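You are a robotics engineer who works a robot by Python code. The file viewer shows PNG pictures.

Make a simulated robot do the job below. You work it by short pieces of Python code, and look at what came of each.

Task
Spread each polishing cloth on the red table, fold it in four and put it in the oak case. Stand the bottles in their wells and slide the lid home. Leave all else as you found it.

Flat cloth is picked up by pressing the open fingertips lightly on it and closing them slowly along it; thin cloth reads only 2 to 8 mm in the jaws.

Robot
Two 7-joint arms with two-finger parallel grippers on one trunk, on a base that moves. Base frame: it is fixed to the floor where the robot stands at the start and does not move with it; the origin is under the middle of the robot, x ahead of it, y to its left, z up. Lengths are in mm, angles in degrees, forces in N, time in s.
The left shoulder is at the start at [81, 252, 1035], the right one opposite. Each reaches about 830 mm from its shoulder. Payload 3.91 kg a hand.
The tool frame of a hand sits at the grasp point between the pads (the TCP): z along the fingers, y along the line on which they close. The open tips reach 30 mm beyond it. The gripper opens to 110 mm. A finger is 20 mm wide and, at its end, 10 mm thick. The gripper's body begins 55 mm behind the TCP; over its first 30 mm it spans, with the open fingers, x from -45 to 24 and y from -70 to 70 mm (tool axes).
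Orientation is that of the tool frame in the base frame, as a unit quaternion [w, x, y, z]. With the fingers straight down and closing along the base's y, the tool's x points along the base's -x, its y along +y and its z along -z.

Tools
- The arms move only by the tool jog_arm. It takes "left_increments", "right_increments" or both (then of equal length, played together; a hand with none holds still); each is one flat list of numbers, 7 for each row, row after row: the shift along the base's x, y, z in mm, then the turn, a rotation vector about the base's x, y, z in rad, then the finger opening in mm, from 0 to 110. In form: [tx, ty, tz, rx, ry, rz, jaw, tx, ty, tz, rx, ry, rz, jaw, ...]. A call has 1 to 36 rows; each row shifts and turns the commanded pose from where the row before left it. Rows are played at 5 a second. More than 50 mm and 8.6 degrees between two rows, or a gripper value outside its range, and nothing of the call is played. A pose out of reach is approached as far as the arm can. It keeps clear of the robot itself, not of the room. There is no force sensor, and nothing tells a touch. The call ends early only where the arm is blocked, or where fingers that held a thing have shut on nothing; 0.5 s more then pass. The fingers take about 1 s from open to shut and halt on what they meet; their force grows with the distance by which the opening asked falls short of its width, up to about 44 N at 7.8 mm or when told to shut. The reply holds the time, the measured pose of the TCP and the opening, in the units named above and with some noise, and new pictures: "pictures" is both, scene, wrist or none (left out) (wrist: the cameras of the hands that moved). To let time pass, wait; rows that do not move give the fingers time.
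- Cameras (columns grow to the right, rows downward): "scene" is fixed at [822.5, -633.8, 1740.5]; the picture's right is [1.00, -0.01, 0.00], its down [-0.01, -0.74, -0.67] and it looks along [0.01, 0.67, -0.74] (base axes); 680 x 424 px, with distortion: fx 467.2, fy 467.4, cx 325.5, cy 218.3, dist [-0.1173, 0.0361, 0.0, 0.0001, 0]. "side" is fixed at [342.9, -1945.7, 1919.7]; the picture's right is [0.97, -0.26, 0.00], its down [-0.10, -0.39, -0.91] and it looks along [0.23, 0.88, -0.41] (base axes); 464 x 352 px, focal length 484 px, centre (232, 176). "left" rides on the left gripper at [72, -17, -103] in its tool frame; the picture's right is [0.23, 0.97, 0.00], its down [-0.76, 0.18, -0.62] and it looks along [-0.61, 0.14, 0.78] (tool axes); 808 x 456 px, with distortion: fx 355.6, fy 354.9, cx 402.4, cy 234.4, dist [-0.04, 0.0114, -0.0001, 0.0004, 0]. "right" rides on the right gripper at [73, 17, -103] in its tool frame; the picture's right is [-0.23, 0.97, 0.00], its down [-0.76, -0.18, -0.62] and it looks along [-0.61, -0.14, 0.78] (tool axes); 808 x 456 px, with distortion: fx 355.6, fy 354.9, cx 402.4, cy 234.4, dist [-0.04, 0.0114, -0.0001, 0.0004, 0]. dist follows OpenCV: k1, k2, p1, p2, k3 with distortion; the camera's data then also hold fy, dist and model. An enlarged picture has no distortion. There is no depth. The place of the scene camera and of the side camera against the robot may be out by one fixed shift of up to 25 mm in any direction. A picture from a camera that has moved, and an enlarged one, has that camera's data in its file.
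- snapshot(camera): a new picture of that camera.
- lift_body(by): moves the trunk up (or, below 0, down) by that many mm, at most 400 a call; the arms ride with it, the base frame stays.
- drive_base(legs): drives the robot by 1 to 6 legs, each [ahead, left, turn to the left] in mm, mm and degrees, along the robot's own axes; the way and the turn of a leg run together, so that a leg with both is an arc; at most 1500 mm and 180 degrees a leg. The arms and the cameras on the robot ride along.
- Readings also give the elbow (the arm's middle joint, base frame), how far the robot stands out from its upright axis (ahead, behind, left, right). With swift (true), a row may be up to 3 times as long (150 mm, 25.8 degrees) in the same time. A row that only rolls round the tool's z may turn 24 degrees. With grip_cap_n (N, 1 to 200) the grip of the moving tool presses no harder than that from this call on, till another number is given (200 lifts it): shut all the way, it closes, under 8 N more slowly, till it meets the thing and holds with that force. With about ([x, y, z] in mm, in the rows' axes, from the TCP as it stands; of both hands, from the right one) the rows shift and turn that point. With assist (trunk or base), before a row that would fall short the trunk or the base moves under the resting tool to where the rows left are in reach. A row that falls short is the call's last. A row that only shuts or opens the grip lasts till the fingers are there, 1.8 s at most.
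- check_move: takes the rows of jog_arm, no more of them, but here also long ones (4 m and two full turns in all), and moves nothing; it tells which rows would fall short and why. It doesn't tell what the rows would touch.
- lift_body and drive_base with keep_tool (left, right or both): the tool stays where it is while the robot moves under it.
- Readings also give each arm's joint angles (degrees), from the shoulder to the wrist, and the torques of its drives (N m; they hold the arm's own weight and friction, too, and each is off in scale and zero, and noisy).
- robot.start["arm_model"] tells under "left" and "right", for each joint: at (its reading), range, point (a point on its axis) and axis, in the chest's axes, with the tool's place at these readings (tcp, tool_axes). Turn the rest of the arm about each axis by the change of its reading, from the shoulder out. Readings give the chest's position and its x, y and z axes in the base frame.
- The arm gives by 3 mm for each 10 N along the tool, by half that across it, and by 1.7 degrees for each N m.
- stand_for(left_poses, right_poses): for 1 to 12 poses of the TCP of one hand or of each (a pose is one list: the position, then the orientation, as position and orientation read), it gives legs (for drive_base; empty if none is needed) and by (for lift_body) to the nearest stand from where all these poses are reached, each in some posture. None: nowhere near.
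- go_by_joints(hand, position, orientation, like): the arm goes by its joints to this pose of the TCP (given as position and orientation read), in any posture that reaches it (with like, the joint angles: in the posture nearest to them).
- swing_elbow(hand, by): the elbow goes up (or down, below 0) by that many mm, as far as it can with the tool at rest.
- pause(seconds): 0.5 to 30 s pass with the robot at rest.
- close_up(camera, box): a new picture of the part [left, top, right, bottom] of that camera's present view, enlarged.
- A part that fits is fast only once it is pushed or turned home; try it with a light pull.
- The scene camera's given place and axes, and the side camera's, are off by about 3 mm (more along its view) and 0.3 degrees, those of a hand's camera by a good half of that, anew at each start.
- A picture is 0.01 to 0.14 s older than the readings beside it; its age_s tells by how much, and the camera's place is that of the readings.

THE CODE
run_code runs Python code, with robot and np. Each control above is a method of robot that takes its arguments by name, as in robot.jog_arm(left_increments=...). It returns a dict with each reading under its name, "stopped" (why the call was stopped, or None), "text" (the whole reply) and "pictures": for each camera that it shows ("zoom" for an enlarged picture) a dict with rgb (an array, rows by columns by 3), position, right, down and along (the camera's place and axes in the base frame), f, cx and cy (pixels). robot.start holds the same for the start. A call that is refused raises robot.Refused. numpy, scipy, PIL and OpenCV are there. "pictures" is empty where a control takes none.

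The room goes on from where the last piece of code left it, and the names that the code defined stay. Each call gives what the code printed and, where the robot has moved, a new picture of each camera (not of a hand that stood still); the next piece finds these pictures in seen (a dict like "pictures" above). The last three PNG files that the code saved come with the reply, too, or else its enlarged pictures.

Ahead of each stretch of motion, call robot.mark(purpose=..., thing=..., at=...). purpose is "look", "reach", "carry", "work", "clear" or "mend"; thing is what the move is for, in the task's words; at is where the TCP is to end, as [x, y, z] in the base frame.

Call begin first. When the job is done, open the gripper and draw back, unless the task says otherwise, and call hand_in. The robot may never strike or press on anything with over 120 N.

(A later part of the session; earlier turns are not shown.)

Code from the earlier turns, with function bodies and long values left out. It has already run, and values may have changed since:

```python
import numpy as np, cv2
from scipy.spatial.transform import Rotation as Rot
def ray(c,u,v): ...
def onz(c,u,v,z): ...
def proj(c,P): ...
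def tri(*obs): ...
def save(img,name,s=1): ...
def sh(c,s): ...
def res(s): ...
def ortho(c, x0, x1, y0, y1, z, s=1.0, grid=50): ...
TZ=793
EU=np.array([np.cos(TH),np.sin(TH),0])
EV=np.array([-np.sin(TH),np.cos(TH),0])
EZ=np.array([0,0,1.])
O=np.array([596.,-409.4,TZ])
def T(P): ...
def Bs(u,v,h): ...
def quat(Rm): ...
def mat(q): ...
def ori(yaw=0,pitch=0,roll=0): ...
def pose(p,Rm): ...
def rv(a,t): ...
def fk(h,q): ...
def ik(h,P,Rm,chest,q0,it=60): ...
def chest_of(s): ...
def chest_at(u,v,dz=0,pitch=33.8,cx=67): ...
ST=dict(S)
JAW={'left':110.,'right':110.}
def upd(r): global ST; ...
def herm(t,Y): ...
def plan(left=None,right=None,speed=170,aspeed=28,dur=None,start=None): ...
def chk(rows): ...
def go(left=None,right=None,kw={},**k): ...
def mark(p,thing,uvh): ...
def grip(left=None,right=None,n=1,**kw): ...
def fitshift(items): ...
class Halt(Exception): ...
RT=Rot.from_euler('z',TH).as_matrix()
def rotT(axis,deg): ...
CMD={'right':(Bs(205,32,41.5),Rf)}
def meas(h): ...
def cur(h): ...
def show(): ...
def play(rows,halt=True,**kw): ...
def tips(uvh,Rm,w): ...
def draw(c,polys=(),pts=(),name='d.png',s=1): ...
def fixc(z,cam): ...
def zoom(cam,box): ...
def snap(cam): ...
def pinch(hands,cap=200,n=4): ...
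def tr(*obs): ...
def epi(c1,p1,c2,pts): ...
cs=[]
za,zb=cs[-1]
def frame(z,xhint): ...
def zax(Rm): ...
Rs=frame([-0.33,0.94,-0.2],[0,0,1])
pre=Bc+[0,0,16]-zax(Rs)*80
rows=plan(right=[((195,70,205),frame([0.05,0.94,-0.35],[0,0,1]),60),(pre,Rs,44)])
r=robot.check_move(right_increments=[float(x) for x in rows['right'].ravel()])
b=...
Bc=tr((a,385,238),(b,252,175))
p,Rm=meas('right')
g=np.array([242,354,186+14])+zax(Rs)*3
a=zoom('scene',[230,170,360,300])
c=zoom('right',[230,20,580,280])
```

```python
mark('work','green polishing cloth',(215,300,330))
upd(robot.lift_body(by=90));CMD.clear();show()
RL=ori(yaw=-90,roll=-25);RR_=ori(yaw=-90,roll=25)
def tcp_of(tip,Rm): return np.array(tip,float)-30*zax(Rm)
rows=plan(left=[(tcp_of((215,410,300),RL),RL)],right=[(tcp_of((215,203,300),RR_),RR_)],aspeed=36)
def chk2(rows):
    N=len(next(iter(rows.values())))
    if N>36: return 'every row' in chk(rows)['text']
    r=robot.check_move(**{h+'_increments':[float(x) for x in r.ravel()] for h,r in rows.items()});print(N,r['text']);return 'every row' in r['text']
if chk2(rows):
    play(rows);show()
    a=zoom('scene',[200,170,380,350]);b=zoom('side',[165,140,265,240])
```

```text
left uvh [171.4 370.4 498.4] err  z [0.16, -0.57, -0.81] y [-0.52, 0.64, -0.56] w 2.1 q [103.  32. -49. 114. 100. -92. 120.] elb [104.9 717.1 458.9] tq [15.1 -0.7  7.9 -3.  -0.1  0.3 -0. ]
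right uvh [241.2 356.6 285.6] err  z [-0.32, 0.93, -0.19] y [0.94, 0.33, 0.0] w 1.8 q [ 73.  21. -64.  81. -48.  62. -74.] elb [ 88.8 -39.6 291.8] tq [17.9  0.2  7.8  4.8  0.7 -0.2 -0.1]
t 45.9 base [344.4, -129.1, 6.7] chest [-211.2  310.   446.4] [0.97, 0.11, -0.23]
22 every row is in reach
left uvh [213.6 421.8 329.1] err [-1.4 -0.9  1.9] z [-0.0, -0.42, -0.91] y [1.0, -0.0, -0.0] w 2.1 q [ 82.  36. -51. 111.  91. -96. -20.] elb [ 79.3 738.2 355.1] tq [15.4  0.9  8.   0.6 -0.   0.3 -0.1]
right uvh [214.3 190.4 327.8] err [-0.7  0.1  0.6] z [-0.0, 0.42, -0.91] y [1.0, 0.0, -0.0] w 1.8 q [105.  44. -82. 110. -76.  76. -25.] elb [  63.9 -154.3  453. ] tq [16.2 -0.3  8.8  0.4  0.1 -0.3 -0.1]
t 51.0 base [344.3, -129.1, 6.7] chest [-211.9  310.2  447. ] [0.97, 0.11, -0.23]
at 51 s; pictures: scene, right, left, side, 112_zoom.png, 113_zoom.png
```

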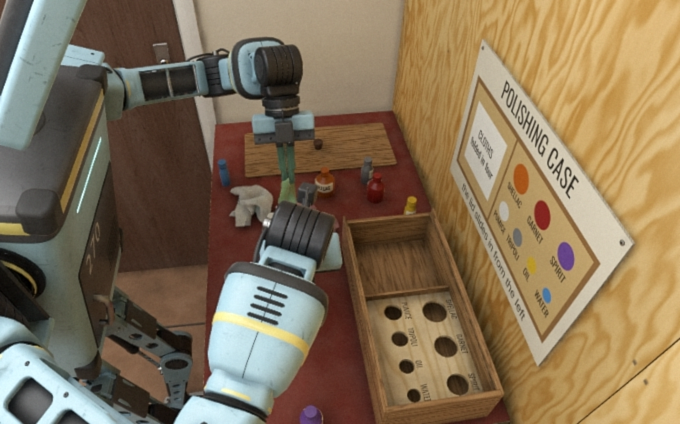

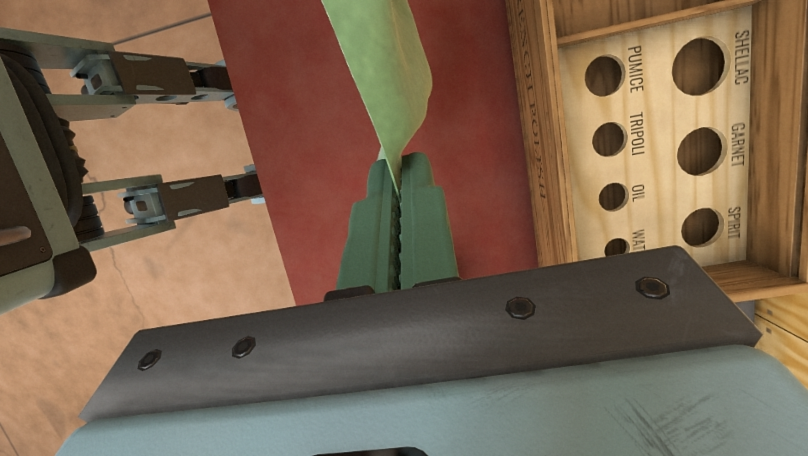

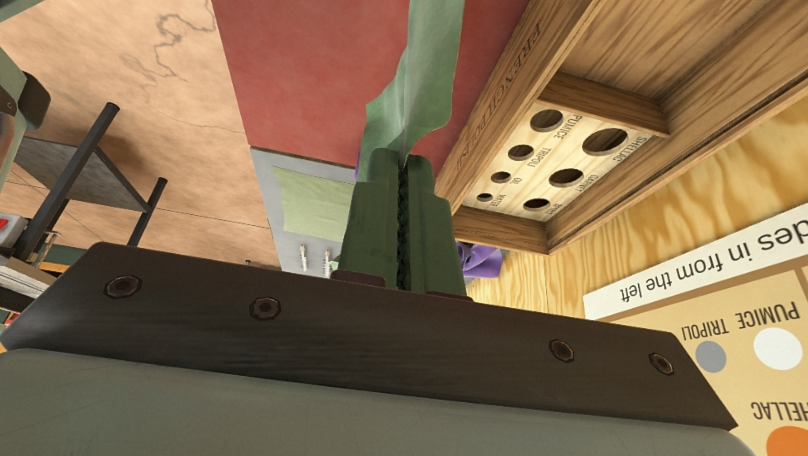

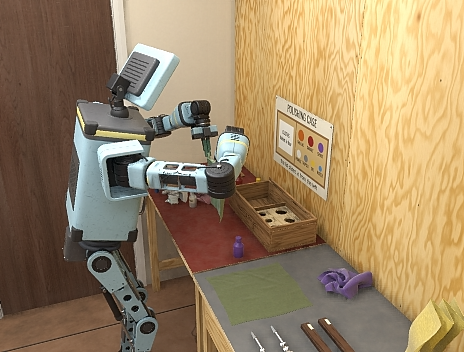

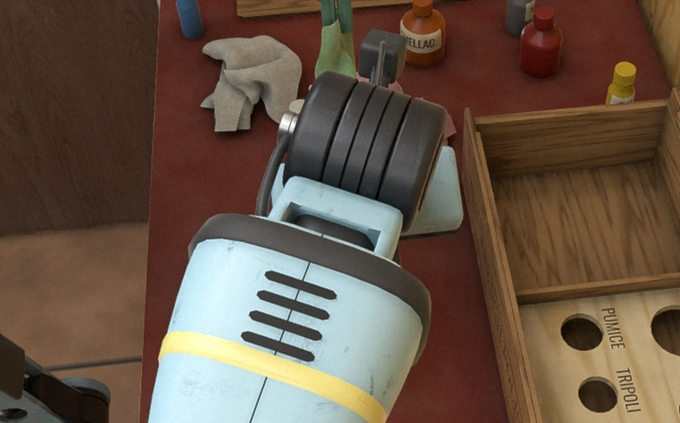

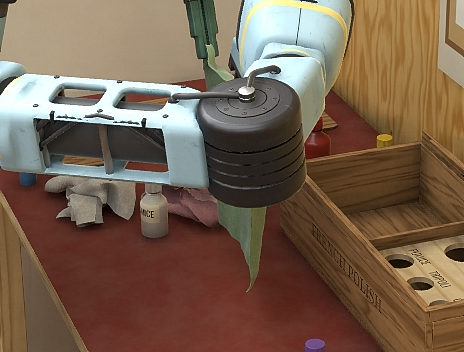

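```python
def onv(c,u,v,V):
    o,d=ray(c,u,v);t=(V-T(o)[1])/(d@EV);return T(o+t*d)
for V in(170,190,220):print(onv(b,248,292,V))
c=zoom('right',[280,0,520,200]);l=zoom('left',[300,0,520,200])
def two(path,vL,vR,RLs,RRs,jl=None,jr=None):
    return dict(left=[(tcp_of((u,vL,h),Rm),Rm,jl) for (u,h),Rm in zip(path,RLs)],right=[(tcp_of((u,vR,h),Rm),Rm,jr) for (u,h),Rm in zip(path,RRs)])
path=[(300,285),(280,232),(175,142),(85,50),(55,16)]
pit=[0,0,8,16,20];rol=[25,25,22,18,15]
W=two(path,410,203,[ori(yaw=-90,roll=-r,pitch=p) for r,p in zip(rol,pit)],[ori(yaw=-90,roll=r,pitch=p) for r,p in zip(rol,pit)])
rows=plan(**W,speed=[90,110,130,130,90]);chk2(rows)
```

```text
[175.  170.   96.9]
[182.3 190.   84.8]
[193.3 220.   66.7]
21 every row is in reach
at 51 s; pictures: scene, side, 115_zoom.png, 116_zoom.png
```

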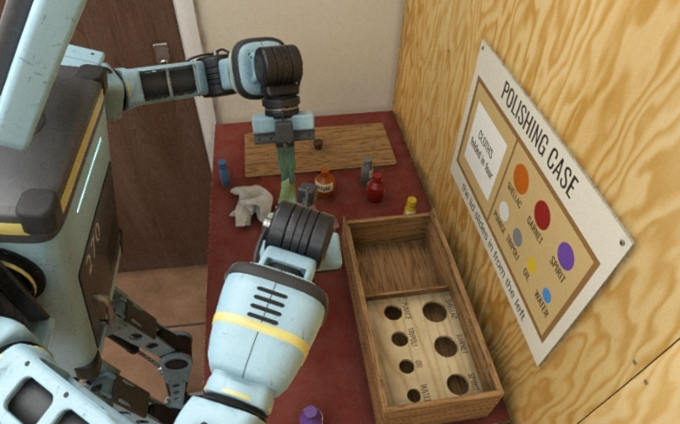

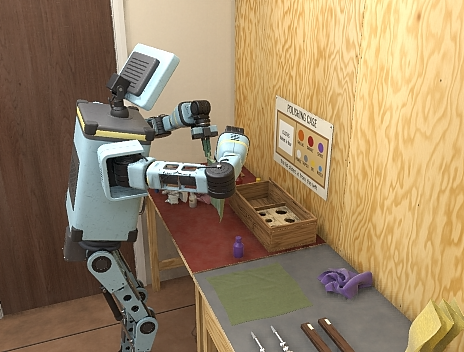

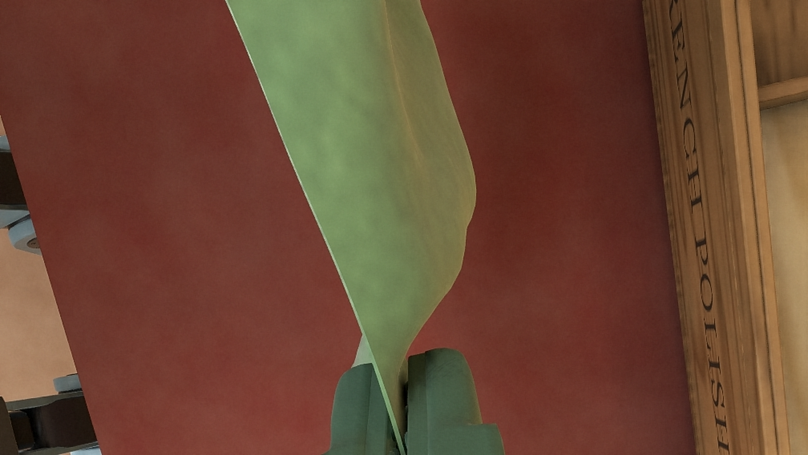

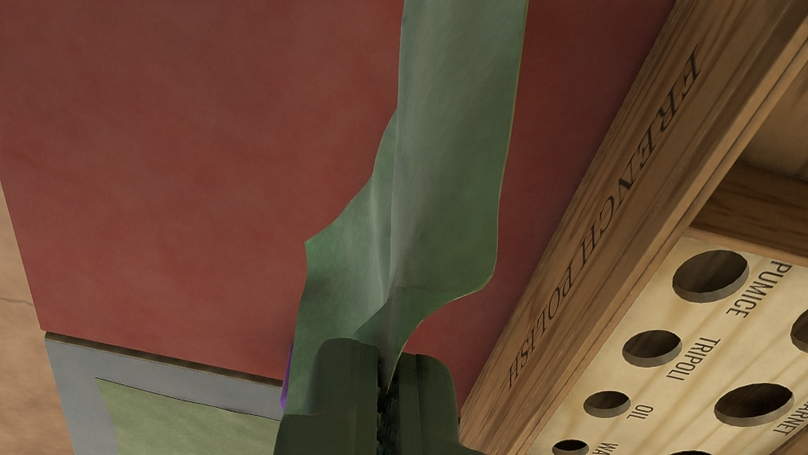

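```python
path=[(308,272),(285,222),(180,134),(88,48),(55,16)]
W=two(path,411,202,[ori(yaw=-90,roll=-r,pitch=p) for r,p in zip(rol,pit)],[ori(yaw=-90,roll=r,pitch=p) for r,p in zip(rol,pit)])
rows=plan(**W,speed=[70,90,120,120,80])
mark('work','green polishing cloth',(45,306,43))
play(rows);show()
b=zoom('side',[165,180,255,255])
```

```text
left uvh [ 43.2 417.5  46.1] err [-1.7 -1.1  2.9] z [0.33, -0.26, -0.91] y [0.94, 0.05, 0.33] w 2.1 q [ 41.  44. -80. 136.  16. -78.  -4.] elb [-64.8 772.  215.1] tq [ 7.3  3.2  5.4  4.5 -0.3  0.1 -0.1]
right uvh [ 45.  193.7  44.9] err [ 0.1 -0.7  1.7] z [0.34, 0.26, -0.9] y [0.94, -0.05, 0.34] w 1.8 q [  67.   45. -106.  136. -162.   71.   14.] elb [   5.4 -156.4  280.9] tq [ 9.4  2.7  5.2  6.2 -0.3 -0.1 -0.2]
t 56.7 base [344.3, -129.1, 6.7] chest [-211.7  310.1  446.7] [0.97, 0.11, -0.23]
at 57 s; pictures: scene, right, left, side, 120_zoom.png
```

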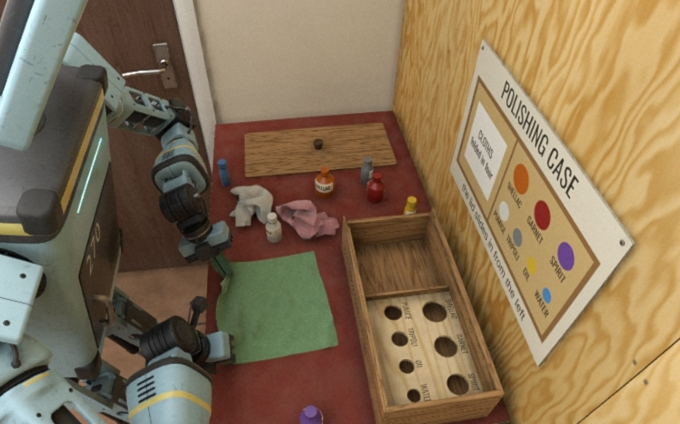

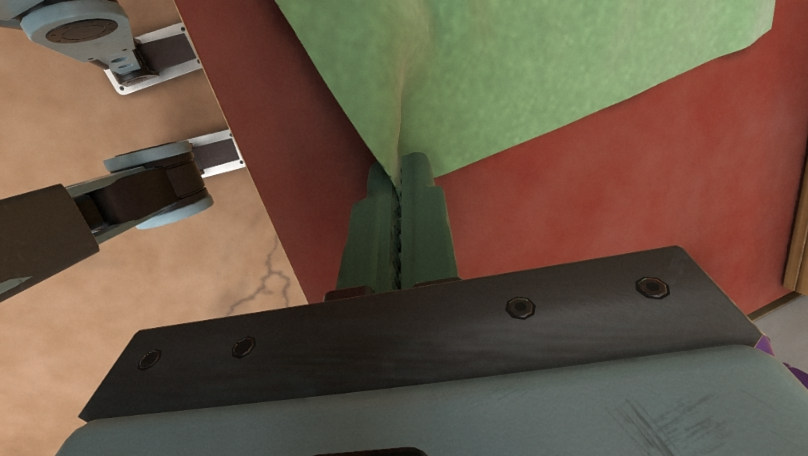

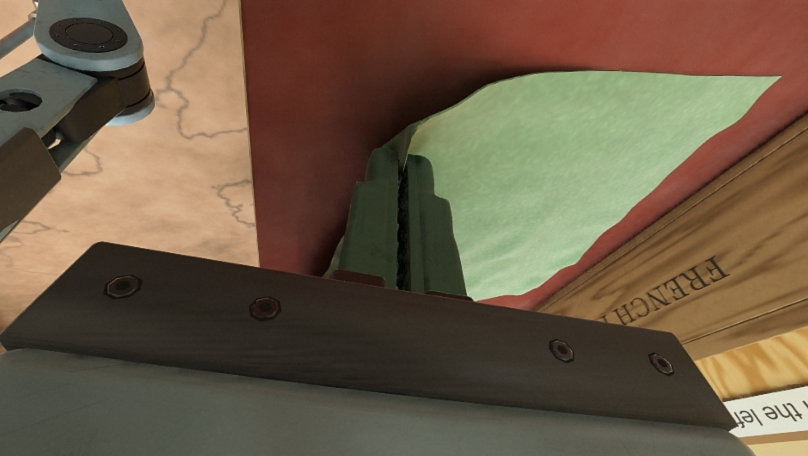

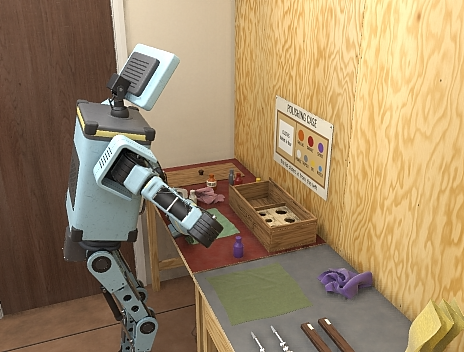

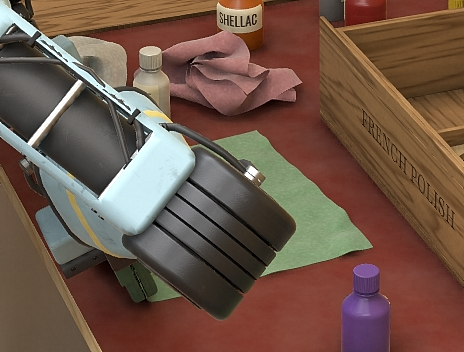

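```python
show()
def orthoT(c,u0,u1,v0,v1,h=2,s=2.5,grid=50):
    us=np.arange(u1,u0,-1/s);vs=np.arange(v1,v0,-1/s)
    U,V=np.meshgrid(us,vs,indexing='ij')
    P=O+U[...,None]*EU+V[...,None]*EV+h*EZ
    uv=proj(c,P).astype(np.float32)
    q=(P-np.array(c['position']));ang=(q@np.array(c['along']))/np.linalg.norm(q,axis=-1)
    uv[ang<0.5]=-100
    im=cv2.remap(c['rgb'],uv[...,0],uv[...,1],cv2.INTER_CUBIC);ov=im.copy()
    U_=range(int(np.ceil(u0/grid))*grid,int(u1)+1,grid);V_=range(int(np.ceil(v0/grid))*grid,int(v1)+1,grid)
    for x in U_: r=int((u1-x)*s);cv2.line(ov,(0,r),(im.shape[1],r),(255,255,255),1)
    for y in V_: q=int((v1-y)*s);cv2.line(ov,(q,0),(q,im.shape[0]),(255,255,255),1)
    im=cv2.addWeighted(im,0.8,ov,0.2,0)
    for x in U_: cv2.putText(im,str(x),(2,int((u1-x)*s)-2),0,0.4,(255,255,0),1)
    for y in V_: cv2.putText(im,str(y),(int((v1-y)*s)+2,12),0,0.4,(255,255,0),1)
    return im
def top(name='o.png'):
    a=zoom('scene',[195,235,365,380]);save(orthoT(a,-10,340,130,500),name);return a
a=top();save(a['rgb'],'a.png',1.3)
```

```text
left uvh [ 43.2 417.5  46.1] err [-1.7 -1.1  2.9] z [0.33, -0.26, -0.91] y [0.94, 0.05, 0.33] w 2.1 q [ 41.  44. -80. 136.  16. -78.  -4.] elb [-64.8 772.  215.1] tq [ 7.3  3.2  5.4  4.5 -0.3  0.1 -0.1]
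right uvh [ 45.  193.7  44.9] err [ 0.1 -0.7  1.7] z [0.34, 0.26, -0.9] y [0.94, -0.05, 0.34] w 1.8 q [  67.   45. -106.  136. -162.   71.   14.] elb [   5.4 -156.4  280.9] tq [ 9.4  2.7  5.2  6.2 -0.3 -0.1 -0.2]
t 56.7 base [344.3, -129.1, 6.7] chest [-211.7  310.1  446.7] [0.97, 0.11, -0.23]
at 57 s; pictures: o.png, a.png
```

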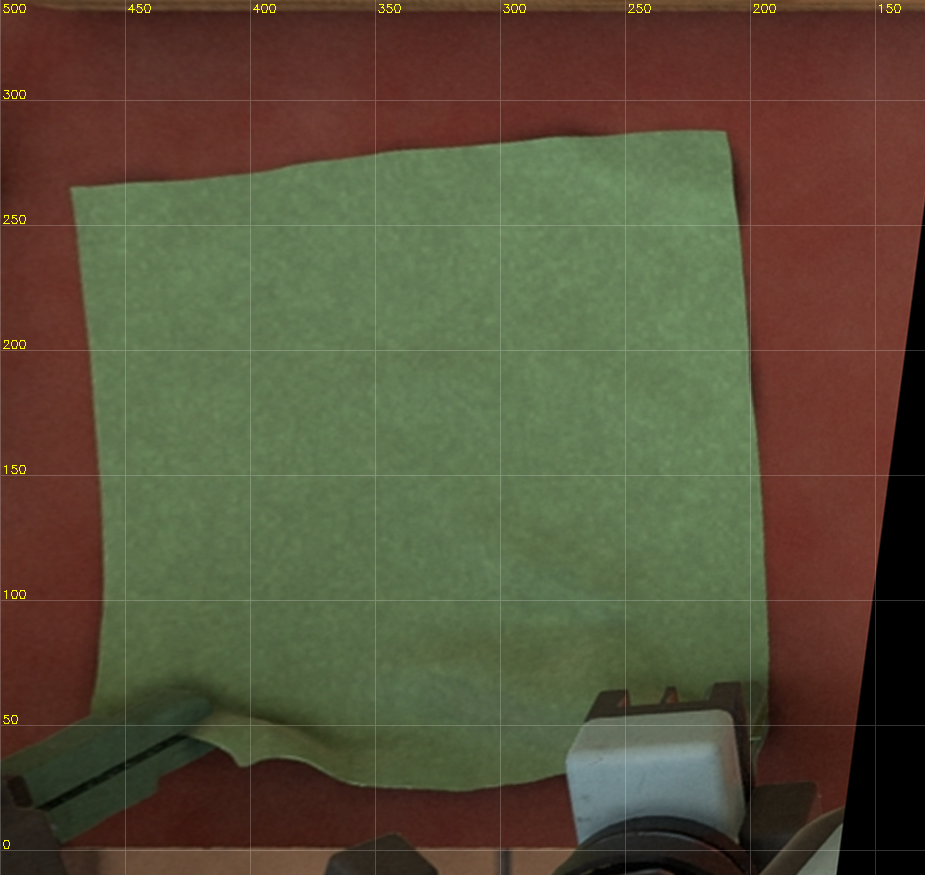

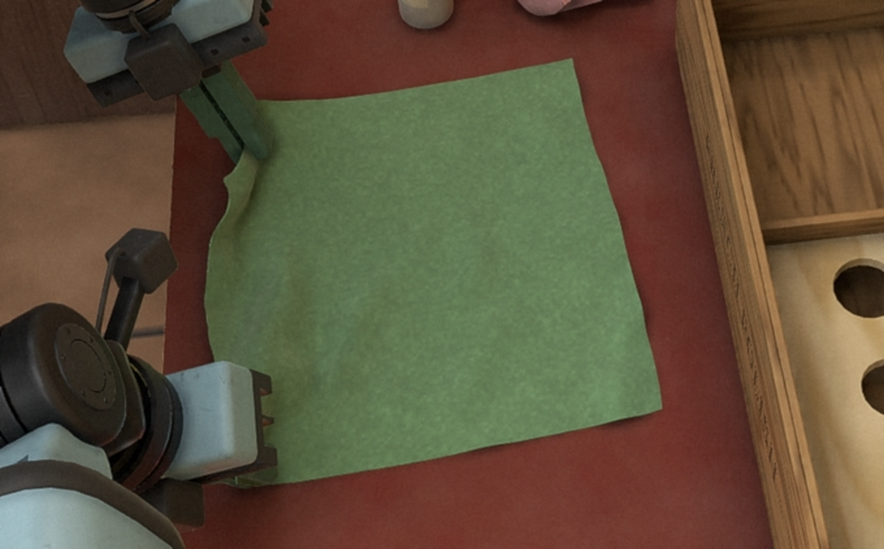

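```python
mark('clear','green polishing cloth',(60,306,120))
pl,Rl_=cur('left');pr,Rr_=cur('right');pl=T(pl);pr=T(pr)
go(left=[(pl+[-10,4,4],None,40),(pl+[-12,10,45],None,40),((70,445,125),ori(yaw=-90,roll=-8,pitch=8),40)],
   right=[(pr+[-10,0,4],None,40),(pr+[-12,-4,45],None,40),((70,185,125),ori(yaw=-90,roll=8,pitch=8),40)],dur=[0.8,0.5,0.6]);show()
a=top();save(a['rgb'],'a.png',1.3)
```

```text
left uvh [ 31.7 427.6  87.8] err [-38.3 -17.4 -37.2] z [0.33, -0.26, -0.91] y [0.94, 0.05, 0.33] w 38.5 q [ 42.  46. -77. 144.  20. -84.  -3.] elb [-62.6 781.4 226.1] tq [ 6.6  2.8  4.8  3.9 -0.3  0.2 -0.1]
right uvh [ 33.8 189.7  90.5] err [-36.2   4.7 -34.5] z [0.34, 0.25, -0.91] y [0.94, -0.05, 0.34] w 40.8 q [  70.   46. -105.  144. -158.   78.   15.] elb [  11.6 -162.2  297. ] tq [ 9.2  1.9  5.4  5.5 -0.5 -0.2 -0.1]
t 58.7 base [344.3, -129.1, 6.7] chest [-211.9  310.   446.8] [0.97, 0.11, -0.23]
at 59 s; pictures: scene, right, left, side, o.png, a.png
```

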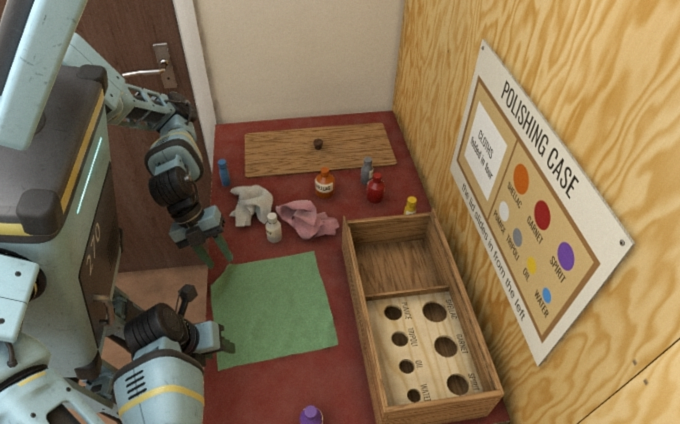

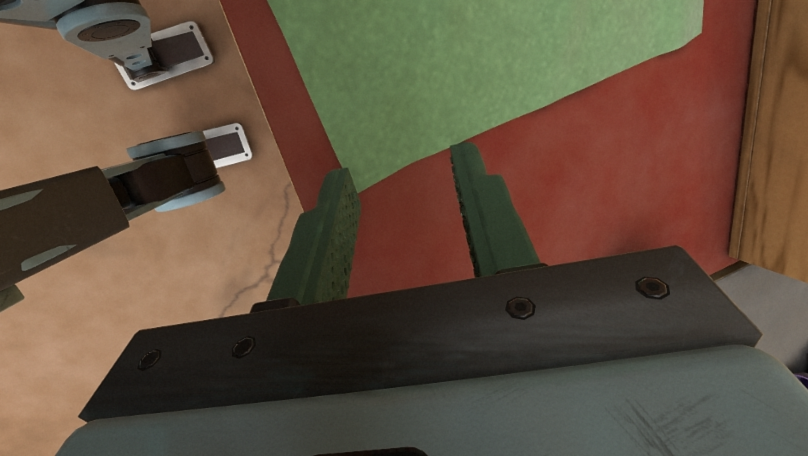

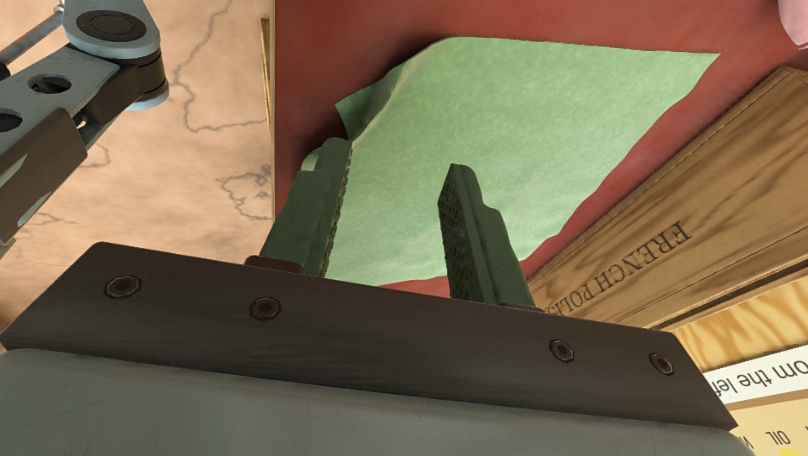

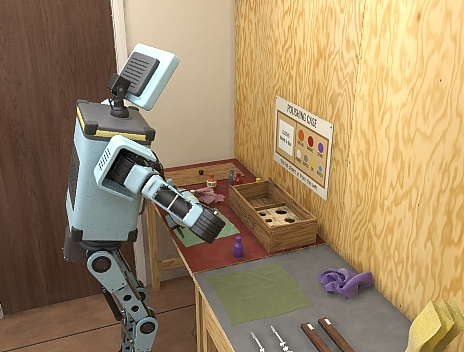

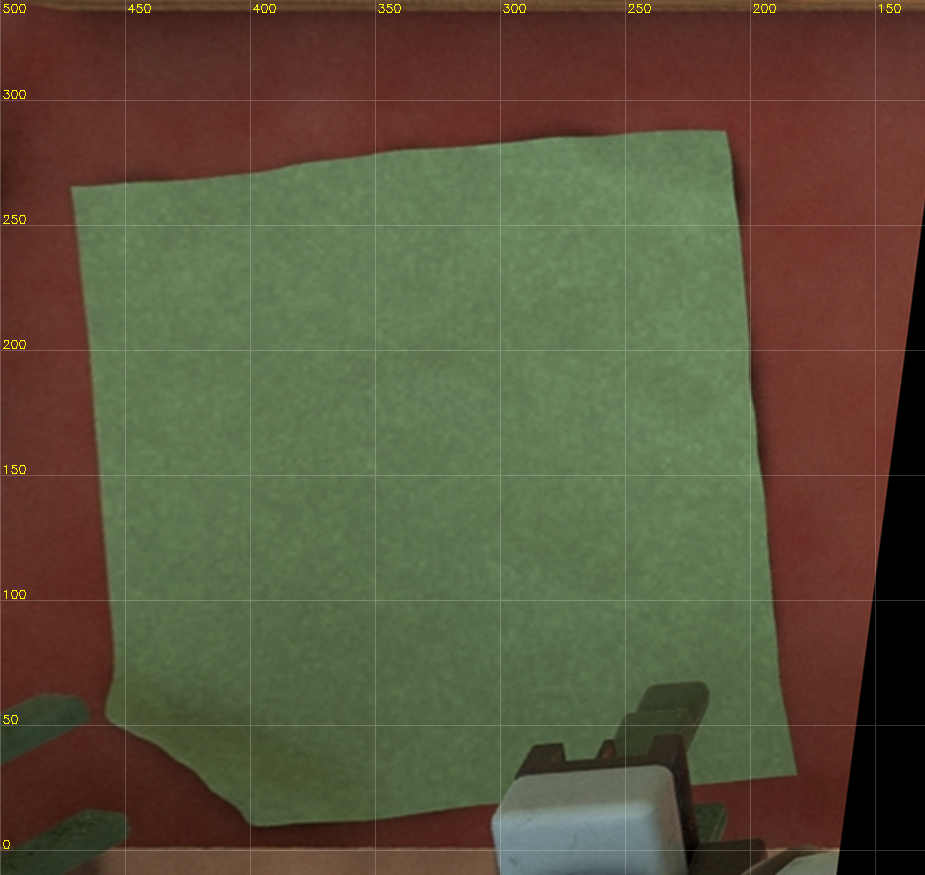

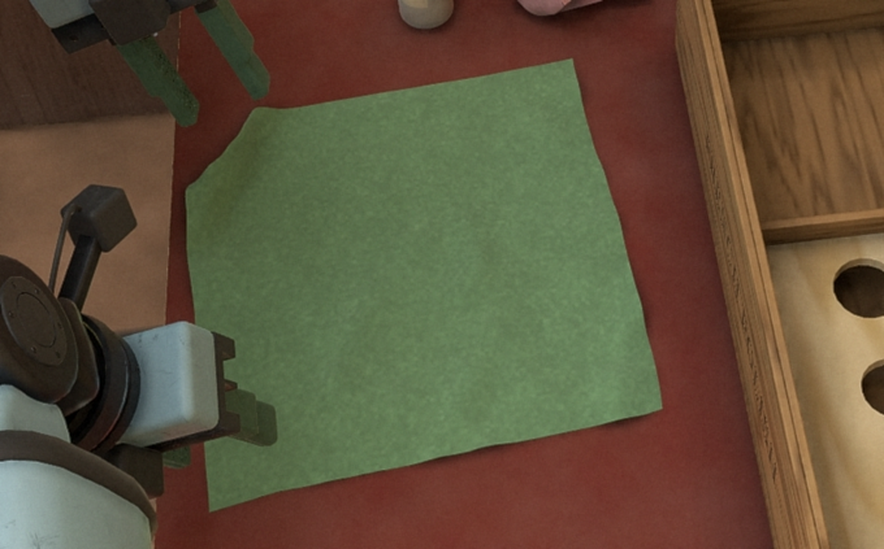

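```python
print([l for l in ST['text'].split('\n') if not any(l.startswith(k) for k in('left_','right_','chest','time','stands','robot x','trunk t'))], ST.keys())
l=zoom('left',[270,10,500,200]);b=zoom('side',[160,195,215,245])
print(tr((l,0,0),(a,0,0)) if False else '')
Lc=snap('left')
for hh in (5,10,15): print(T(onz(Lc,335,104,TZ+hh)))
print(T(onz(Lc,720,54,TZ+5)))
```

```text
['left hand out of reach, approached as far as the arm can: row 7 (row 7: joint 4 at its end (1 is at the shoulder); short by 5.0 mm and 0.0 degrees)', "left joints allow a turn about the tool's z of: [230.0, -190.0]", "right joints allow a turn about the tool's z of: [200.0, -230.0]"] dict_keys(['stopped', 'text', 'time', 'left_position', 'left_orientation', 'left_gripper_width', 'left_joint angles', 'left_joint torques', 'left_elbow', 'left hand out of reach, approached as far as the arm can', 'right_position', 'right_orientation', 'right_gripper_width', 'right_joint angles', 'right_joint torques', 'right_elbow', "left joints allow a turn about the tool's z of", "right joints allow a turn about the tool's z of", 'trunk travel left (down, up)', 'robot x, y, heading', 'stands out', 'chest position', 'chest axes', 'pictures'])

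[ 25.5 411.8   5. ]
[ 24.3 415.4  10. ]
[ 23.  419.1  15. ]
[265.  470.5   5. ]
at 59 s; pictures: 126_zoom.png, 127_zoom.png
```

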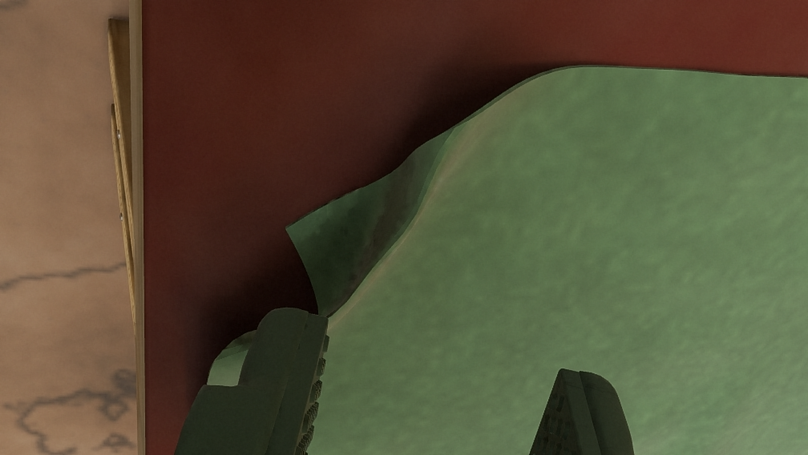

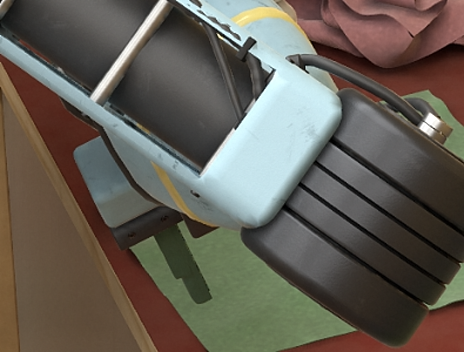

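```python
_play_old=play
def play(rows,halt=True,**kw):
    N=len(next(iter(rows.values())));nc=int(np.ceil(N/36));per=int(np.ceil(N/nc))
    c0={h:cur(h) for h in rows}
    for i in range(0,N,per):
        a={h+'_increments':[float(x) for x in r[i:i+per].ravel()] for h,r in rows.items()}
        r=upd(robot.jog_arm(**a,pictures='none',**kw))
        for h,rr in rows.items():
            JAW[h]=float(rr[i:i+per][-1,6]);p,Rm=c0[h]
            for x in rr[i:i+per]: p=p+x[:3];Rm=Rot.from_rotvec(x[3:6]).as_matrix()@Rm
            c0[h]=CMD[h]=(p,Rm)
        odd=[l for l in r['text'].split('\n') if not any(l.startswith(k) for k in('left_','right_','chest','time','stands','robot x','trunk t','left joints allow','right joints allow'))]
        if odd: print('NOTE',odd)
        if r['stopped'] or any('out of reach' in l for l in odd):
            show()
            for h in rows: CMD.pop(h,None)
            if halt: raise Halt(str(r['stopped'])+str(odd))
            break
    return r
CMD.clear()
a=zoom('scene',[200,250,290,310])
crest=[(560,67),(500,100),(450,135),(410,225),(330,318),(260,335),(212,362)]
save(a['rgb'],'a.png')
im=draw(a,[],[onz(l,*p,TZ+hh) for p in crest for hh in (5,15,25)],name='d1.png')
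for p in crest+[(287,229),(412,152)]: print(p,[T(onz(l,*p,TZ+hh))[:2] for hh in (5,15,25)])
```

```text
(560, 67) [array([ 74.6, 453. ]), array([ 68.8, 457.5]), array([ 63.1, 462. ])]
(500, 100) [array([ 64.3, 445. ]), array([ 59.2, 450. ]), array([ 54.1, 455.1])]
(450, 135) [array([ 56. , 436.5]), array([ 51.4, 442.2]), array([ 46.9, 447.8])]
(410, 225) [array([ 52.7, 414.8]), array([ 48.4, 421.8]), array([ 44. , 428.9])]
(330, 318) [array([ 39. , 387.3]), array([ 35.5, 396.2]), array([ 32.1, 405. ])]
(260, 335) [array([ 22.7, 381.4]), array([ 20.3, 390.7]), array([ 17.9, 399.9])]
(212, 362) [array([ 11.9, 372.4]), array([ 10.2, 382.2]), array([  8.5, 392. ])]
(287, 229) [array([ 25.5, 411.6]), array([ 23. , 418.9]), array([ 20.4, 426.1])]
(412, 152) [array([ 48.8, 432. ]), array([ 44.8, 437.9]), array([ 40.7, 443.8])]
at 59 s; pictures: a.png, d1.png
```

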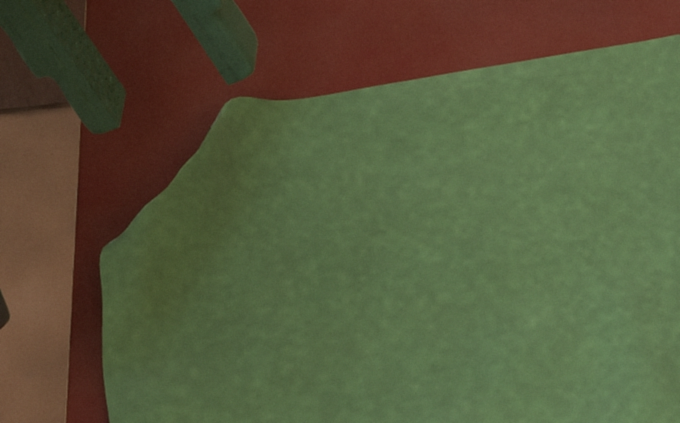

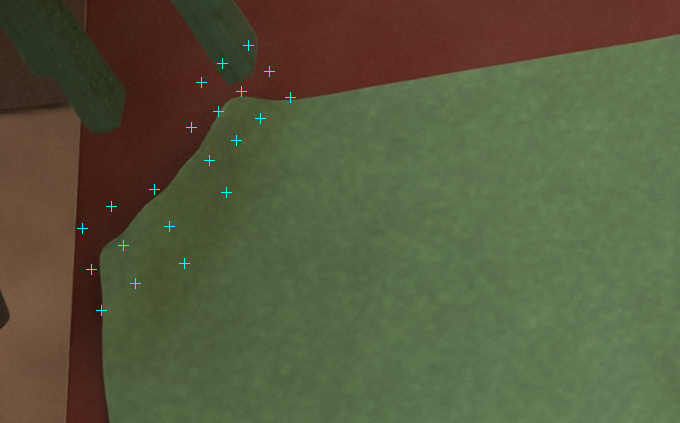

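```python
RLp=ori(yaw=-120);RRp=ori(yaw=-84)
mark('reach','green polishing cloth',(45,306,33))
rows=plan(left=[((39,416,72),RLp,36)],right=[((51,199,72),RRp,32)],aspeed=30)
if chk2(rows):
    play(rows);show()
    l=zoom('left',[270,30,540,230]);c=zoom('right',[270,30,540,230])
    draw(l,tips((39,416,35),RLp,36),name='d1.png');draw(c,tips((51,199,35),RRp,32),name='d2.png')
```

```text
7 every row is in reach
left uvh [ 39.5 416.2  71.7] err [ 0.5  0.2 -0.3] z [-0.0, 0.0, -1.0] y [0.87, -0.5, -0.0] w 35.4 q [ 57.  34. -82. 130.  49. -99. -30.] elb [ 16.1 722.6 234.9] tq [ 9.8  0.9  6.4  2.9  0.  -0.1 -0.1]
right uvh [ 51.1 198.9  72.9] err [ 0.1 -0.1  0.9] z [0.0, 0.0, -1.0] y [0.99, 0.1, 0.0] w 32.0 q [  78.   34. -101.  128. -123.   84.    2.] elb [  65.7 -106.2  311. ] tq [12.1  1.1  6.5  4.8 -0.2  0.  -0.1]
t 60.5 base [344.3, -129.1, 6.7] chest [-211.8  310.2  446.9] [0.97, 0.11, -0.23]
at 61 s; pictures: scene, right, left, side, d1.png, d2.png
```

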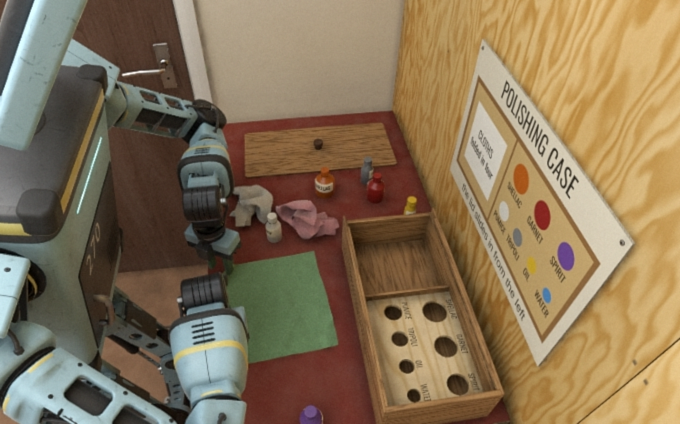

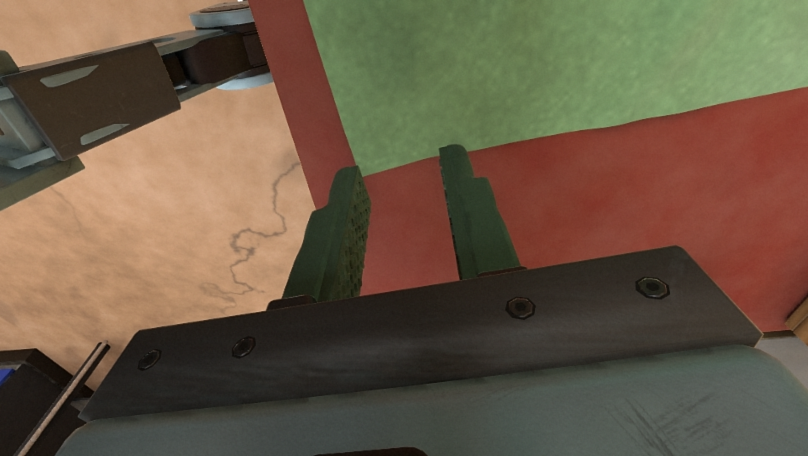

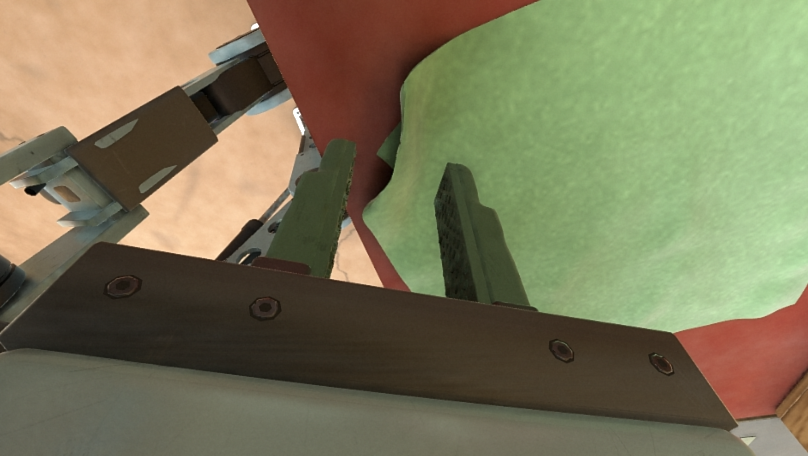

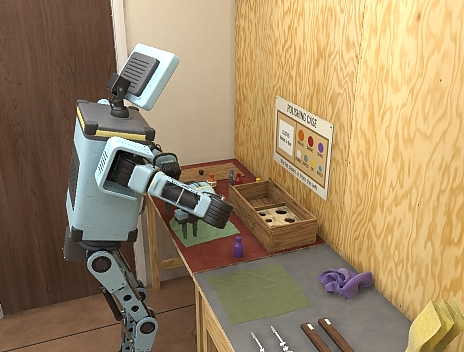

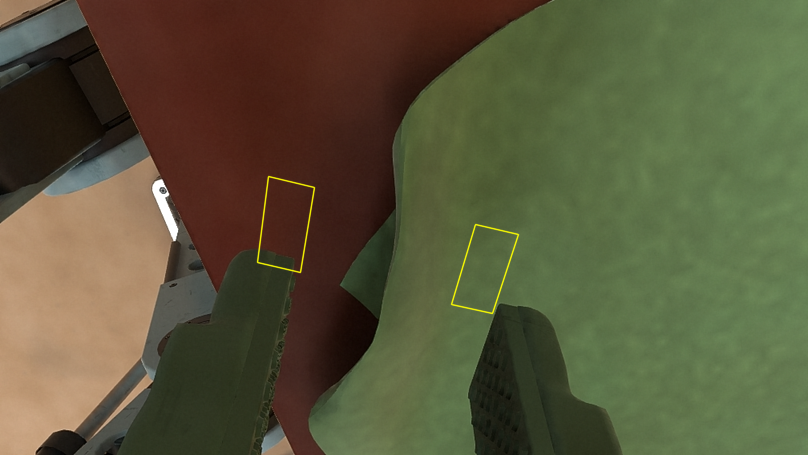

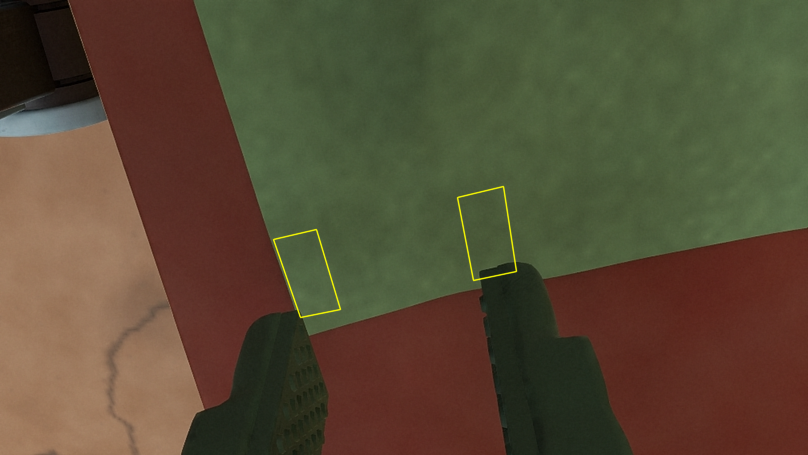

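```python
go(left=[((37,411,50),),((37,411,33.5),)],right=[((52,199,50),),((52,199,33),)],speed=[60,25]);show()
pinch(['left','right'],n=3);show()
l=zoom('left',[270,60,540,260]);c=zoom('right',[270,60,540,260])
```

```text
left uvh [ 37.1 410.7  35.5] err [ 0.1 -0.3  2. ] z [0.0, -0.0, -1.0] y [0.87, -0.5, 0.0] w 35.4 q [ 55.  33. -84. 125.  44. -94. -32.] elb [  6.2 717.8 222.9] tq [ 7.9  0.1  4.8  2.3  0.2 -0.1 -0.1]
right uvh [ 51.1 199.2  38.8] err [-0.9  0.2  5.8] z [-0.0, 0.0, -1.0] y [0.99, 0.11, -0.0] w 32.0 q [  75.   33. -104.  124. -126.   80.    0.] elb [  61.2 -102.7  298. ] tq [ 8.1  0.5  3.6  2.4 -0.2 -0.6 -0.1]
t 62.1 base [344.4, -129.1, 6.7] chest [-213.1  309.8  447.3] [0.97, 0.11, -0.23]
left uvh [ 36.9 410.2  35.7] err [-0.1 -0.8  2.2] z [0.01, -0.0, -1.0] y [0.87, -0.5, 0.01] w 2.6 q [ 55.  33. -84. 125.  44. -94. -32.] elb [  6.6 717.7 222.2] tq [ 8.1  1.6  4.6  2.7  0.1 -0.5 -0.1]
right uvh [ 51.  200.1  38.7] err [-1.   1.1  5.7] z [0.0, 0.01, -1.0] y [0.99, 0.11, 0.0] w 1.8 q [  75.   33. -104.  124. -127.   80.    0.] elb [  59.9 -102.4  296.9] tq [ 8.8  2.1  3.2  1.8 -0.1  0.4 -0.2]
t 73.3 base [344.3, -129.1, 6.7] chest [-213.   310.1  447.1] [0.97, 0.11, -0.23]
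at 73 s; pictures: scene, right, left, side, 137_zoom.png, 138_zoom.png
```

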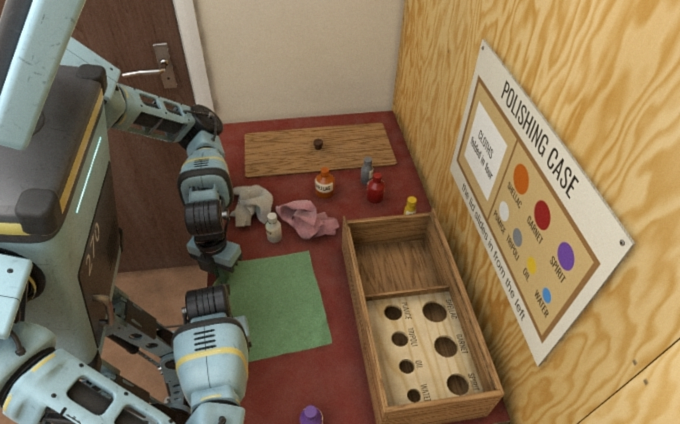

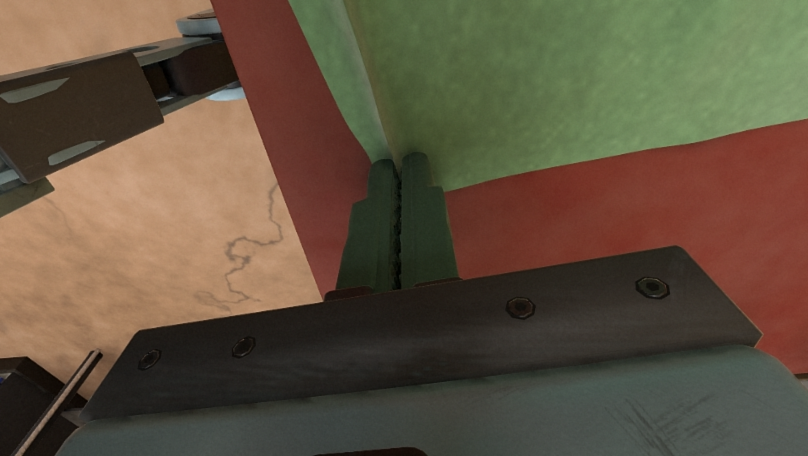

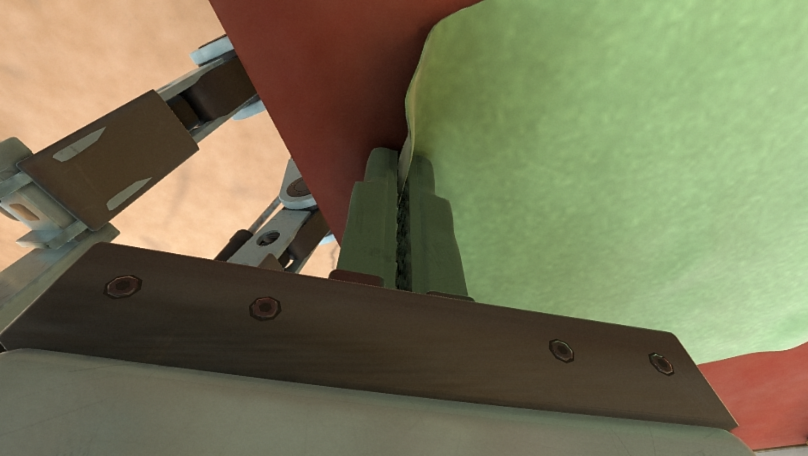

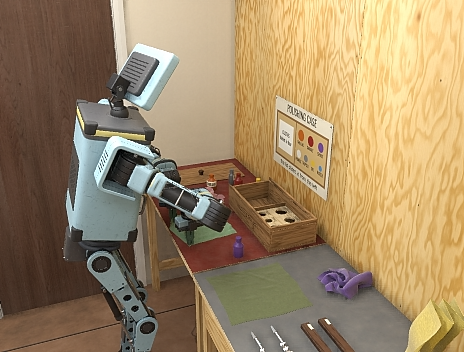

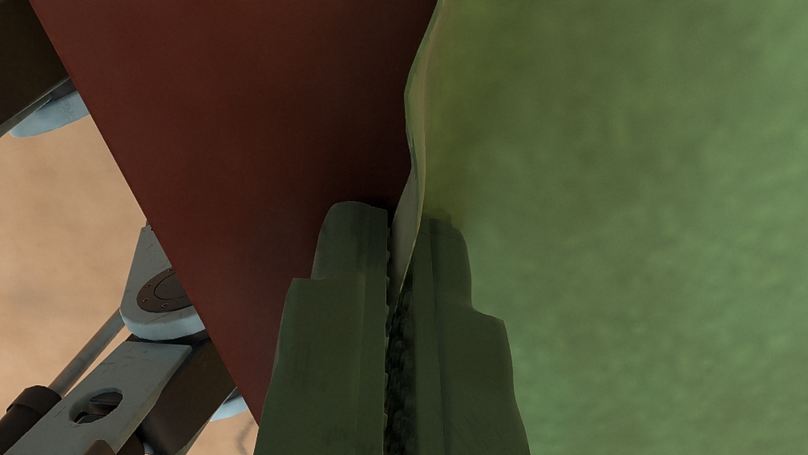

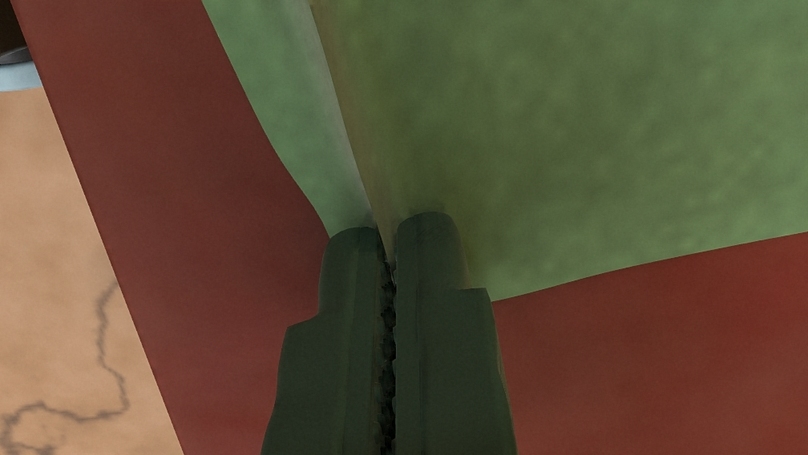

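```python
a=top()
def cloth_mask(c,col):
    im=c['rgb'].astype(int);r,g,b=im[...,0],im[...,1],im[...,2]
    if col=='green': return (g>r+8)&(g>b+8)
for name,box in():pass
```

```text
at 73 s; pictures: o.png
```

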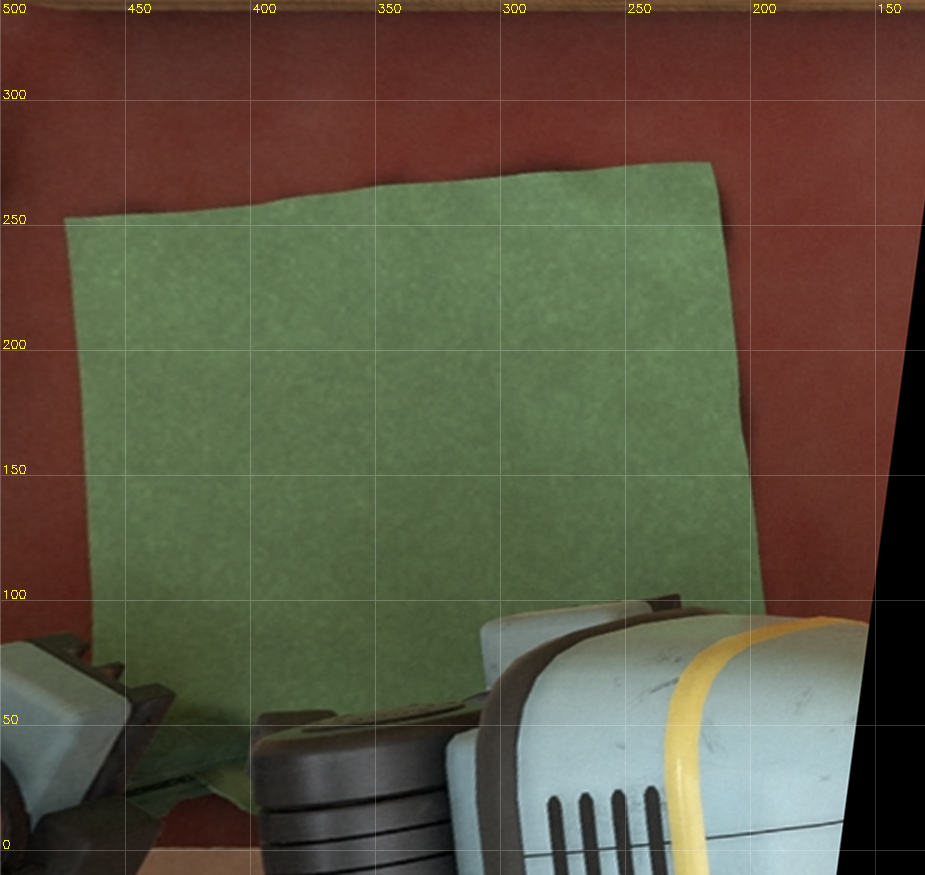

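```python
def arc(p0,p1,h0,h1,apex=72):
    p0=np.array(p0,float);p1=np.array(p1,float);out=[]
    for f,hh in[(0.08,0.45),(0.32,0.97),(0.62,0.97),(0.87,0.5),(1,0)]:
        q=p0+(p1-p0)*f;out.append(np.array([q[0],q[1],h0+(h1-h0)*f+apex*hh]))
    return out
fr=[0.1,0.35,0.65,0.9,1]
Lw=[(p,ori(yaw=-120+f*70,pitch=-6*f)) for p,f in zip(arc((37,410),(218,426),36,46,65),fr)]
Rw=[(p,ori(yaw=-84,pitch=-8*f)) for p,f in zip(arc((51,200),(238,221),39,49,65),fr)]
rows=plan(left=Lw,right=Rw,speed=[70,110,110,100,60],aspeed=35)
if chk2(rows):
    mark('work','green polishing cloth',(228,323,47))
    play(rows);show()
    a=top()
```

```text
15 every row is in reach
left uvh [218.1 426.   46. ] err [ 0.1 -0.   0. ] z [-0.11, 0.0, -0.99] y [0.76, 0.64, -0.08] w 2.1 q [ 61.  24. -66.  90.  57. -96.   7.] elb [ 51. 671. 239.] tq [15.4  0.   7.5  3.3  0.  -0.2 -0. ]
right uvh [237.4 221.2  48.9] err [-0.6  0.2 -0.1] z [-0.13, -0.0, -0.99] y [0.99, 0.11, -0.13] w 1.8 q [  82.   20.  -94.   81. -102.   80.  -34.] elb [104.2 -30.2 320.2] tq [18.4  0.1  7.6  3.2 -0.   0.  -0. ]
t 76.6 base [344.3, -129.1, 6.7] chest [-211.6  310.1  446.4] [0.97, 0.11, -0.23]
at 77 s; pictures: scene, right, left, side, o.png
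```

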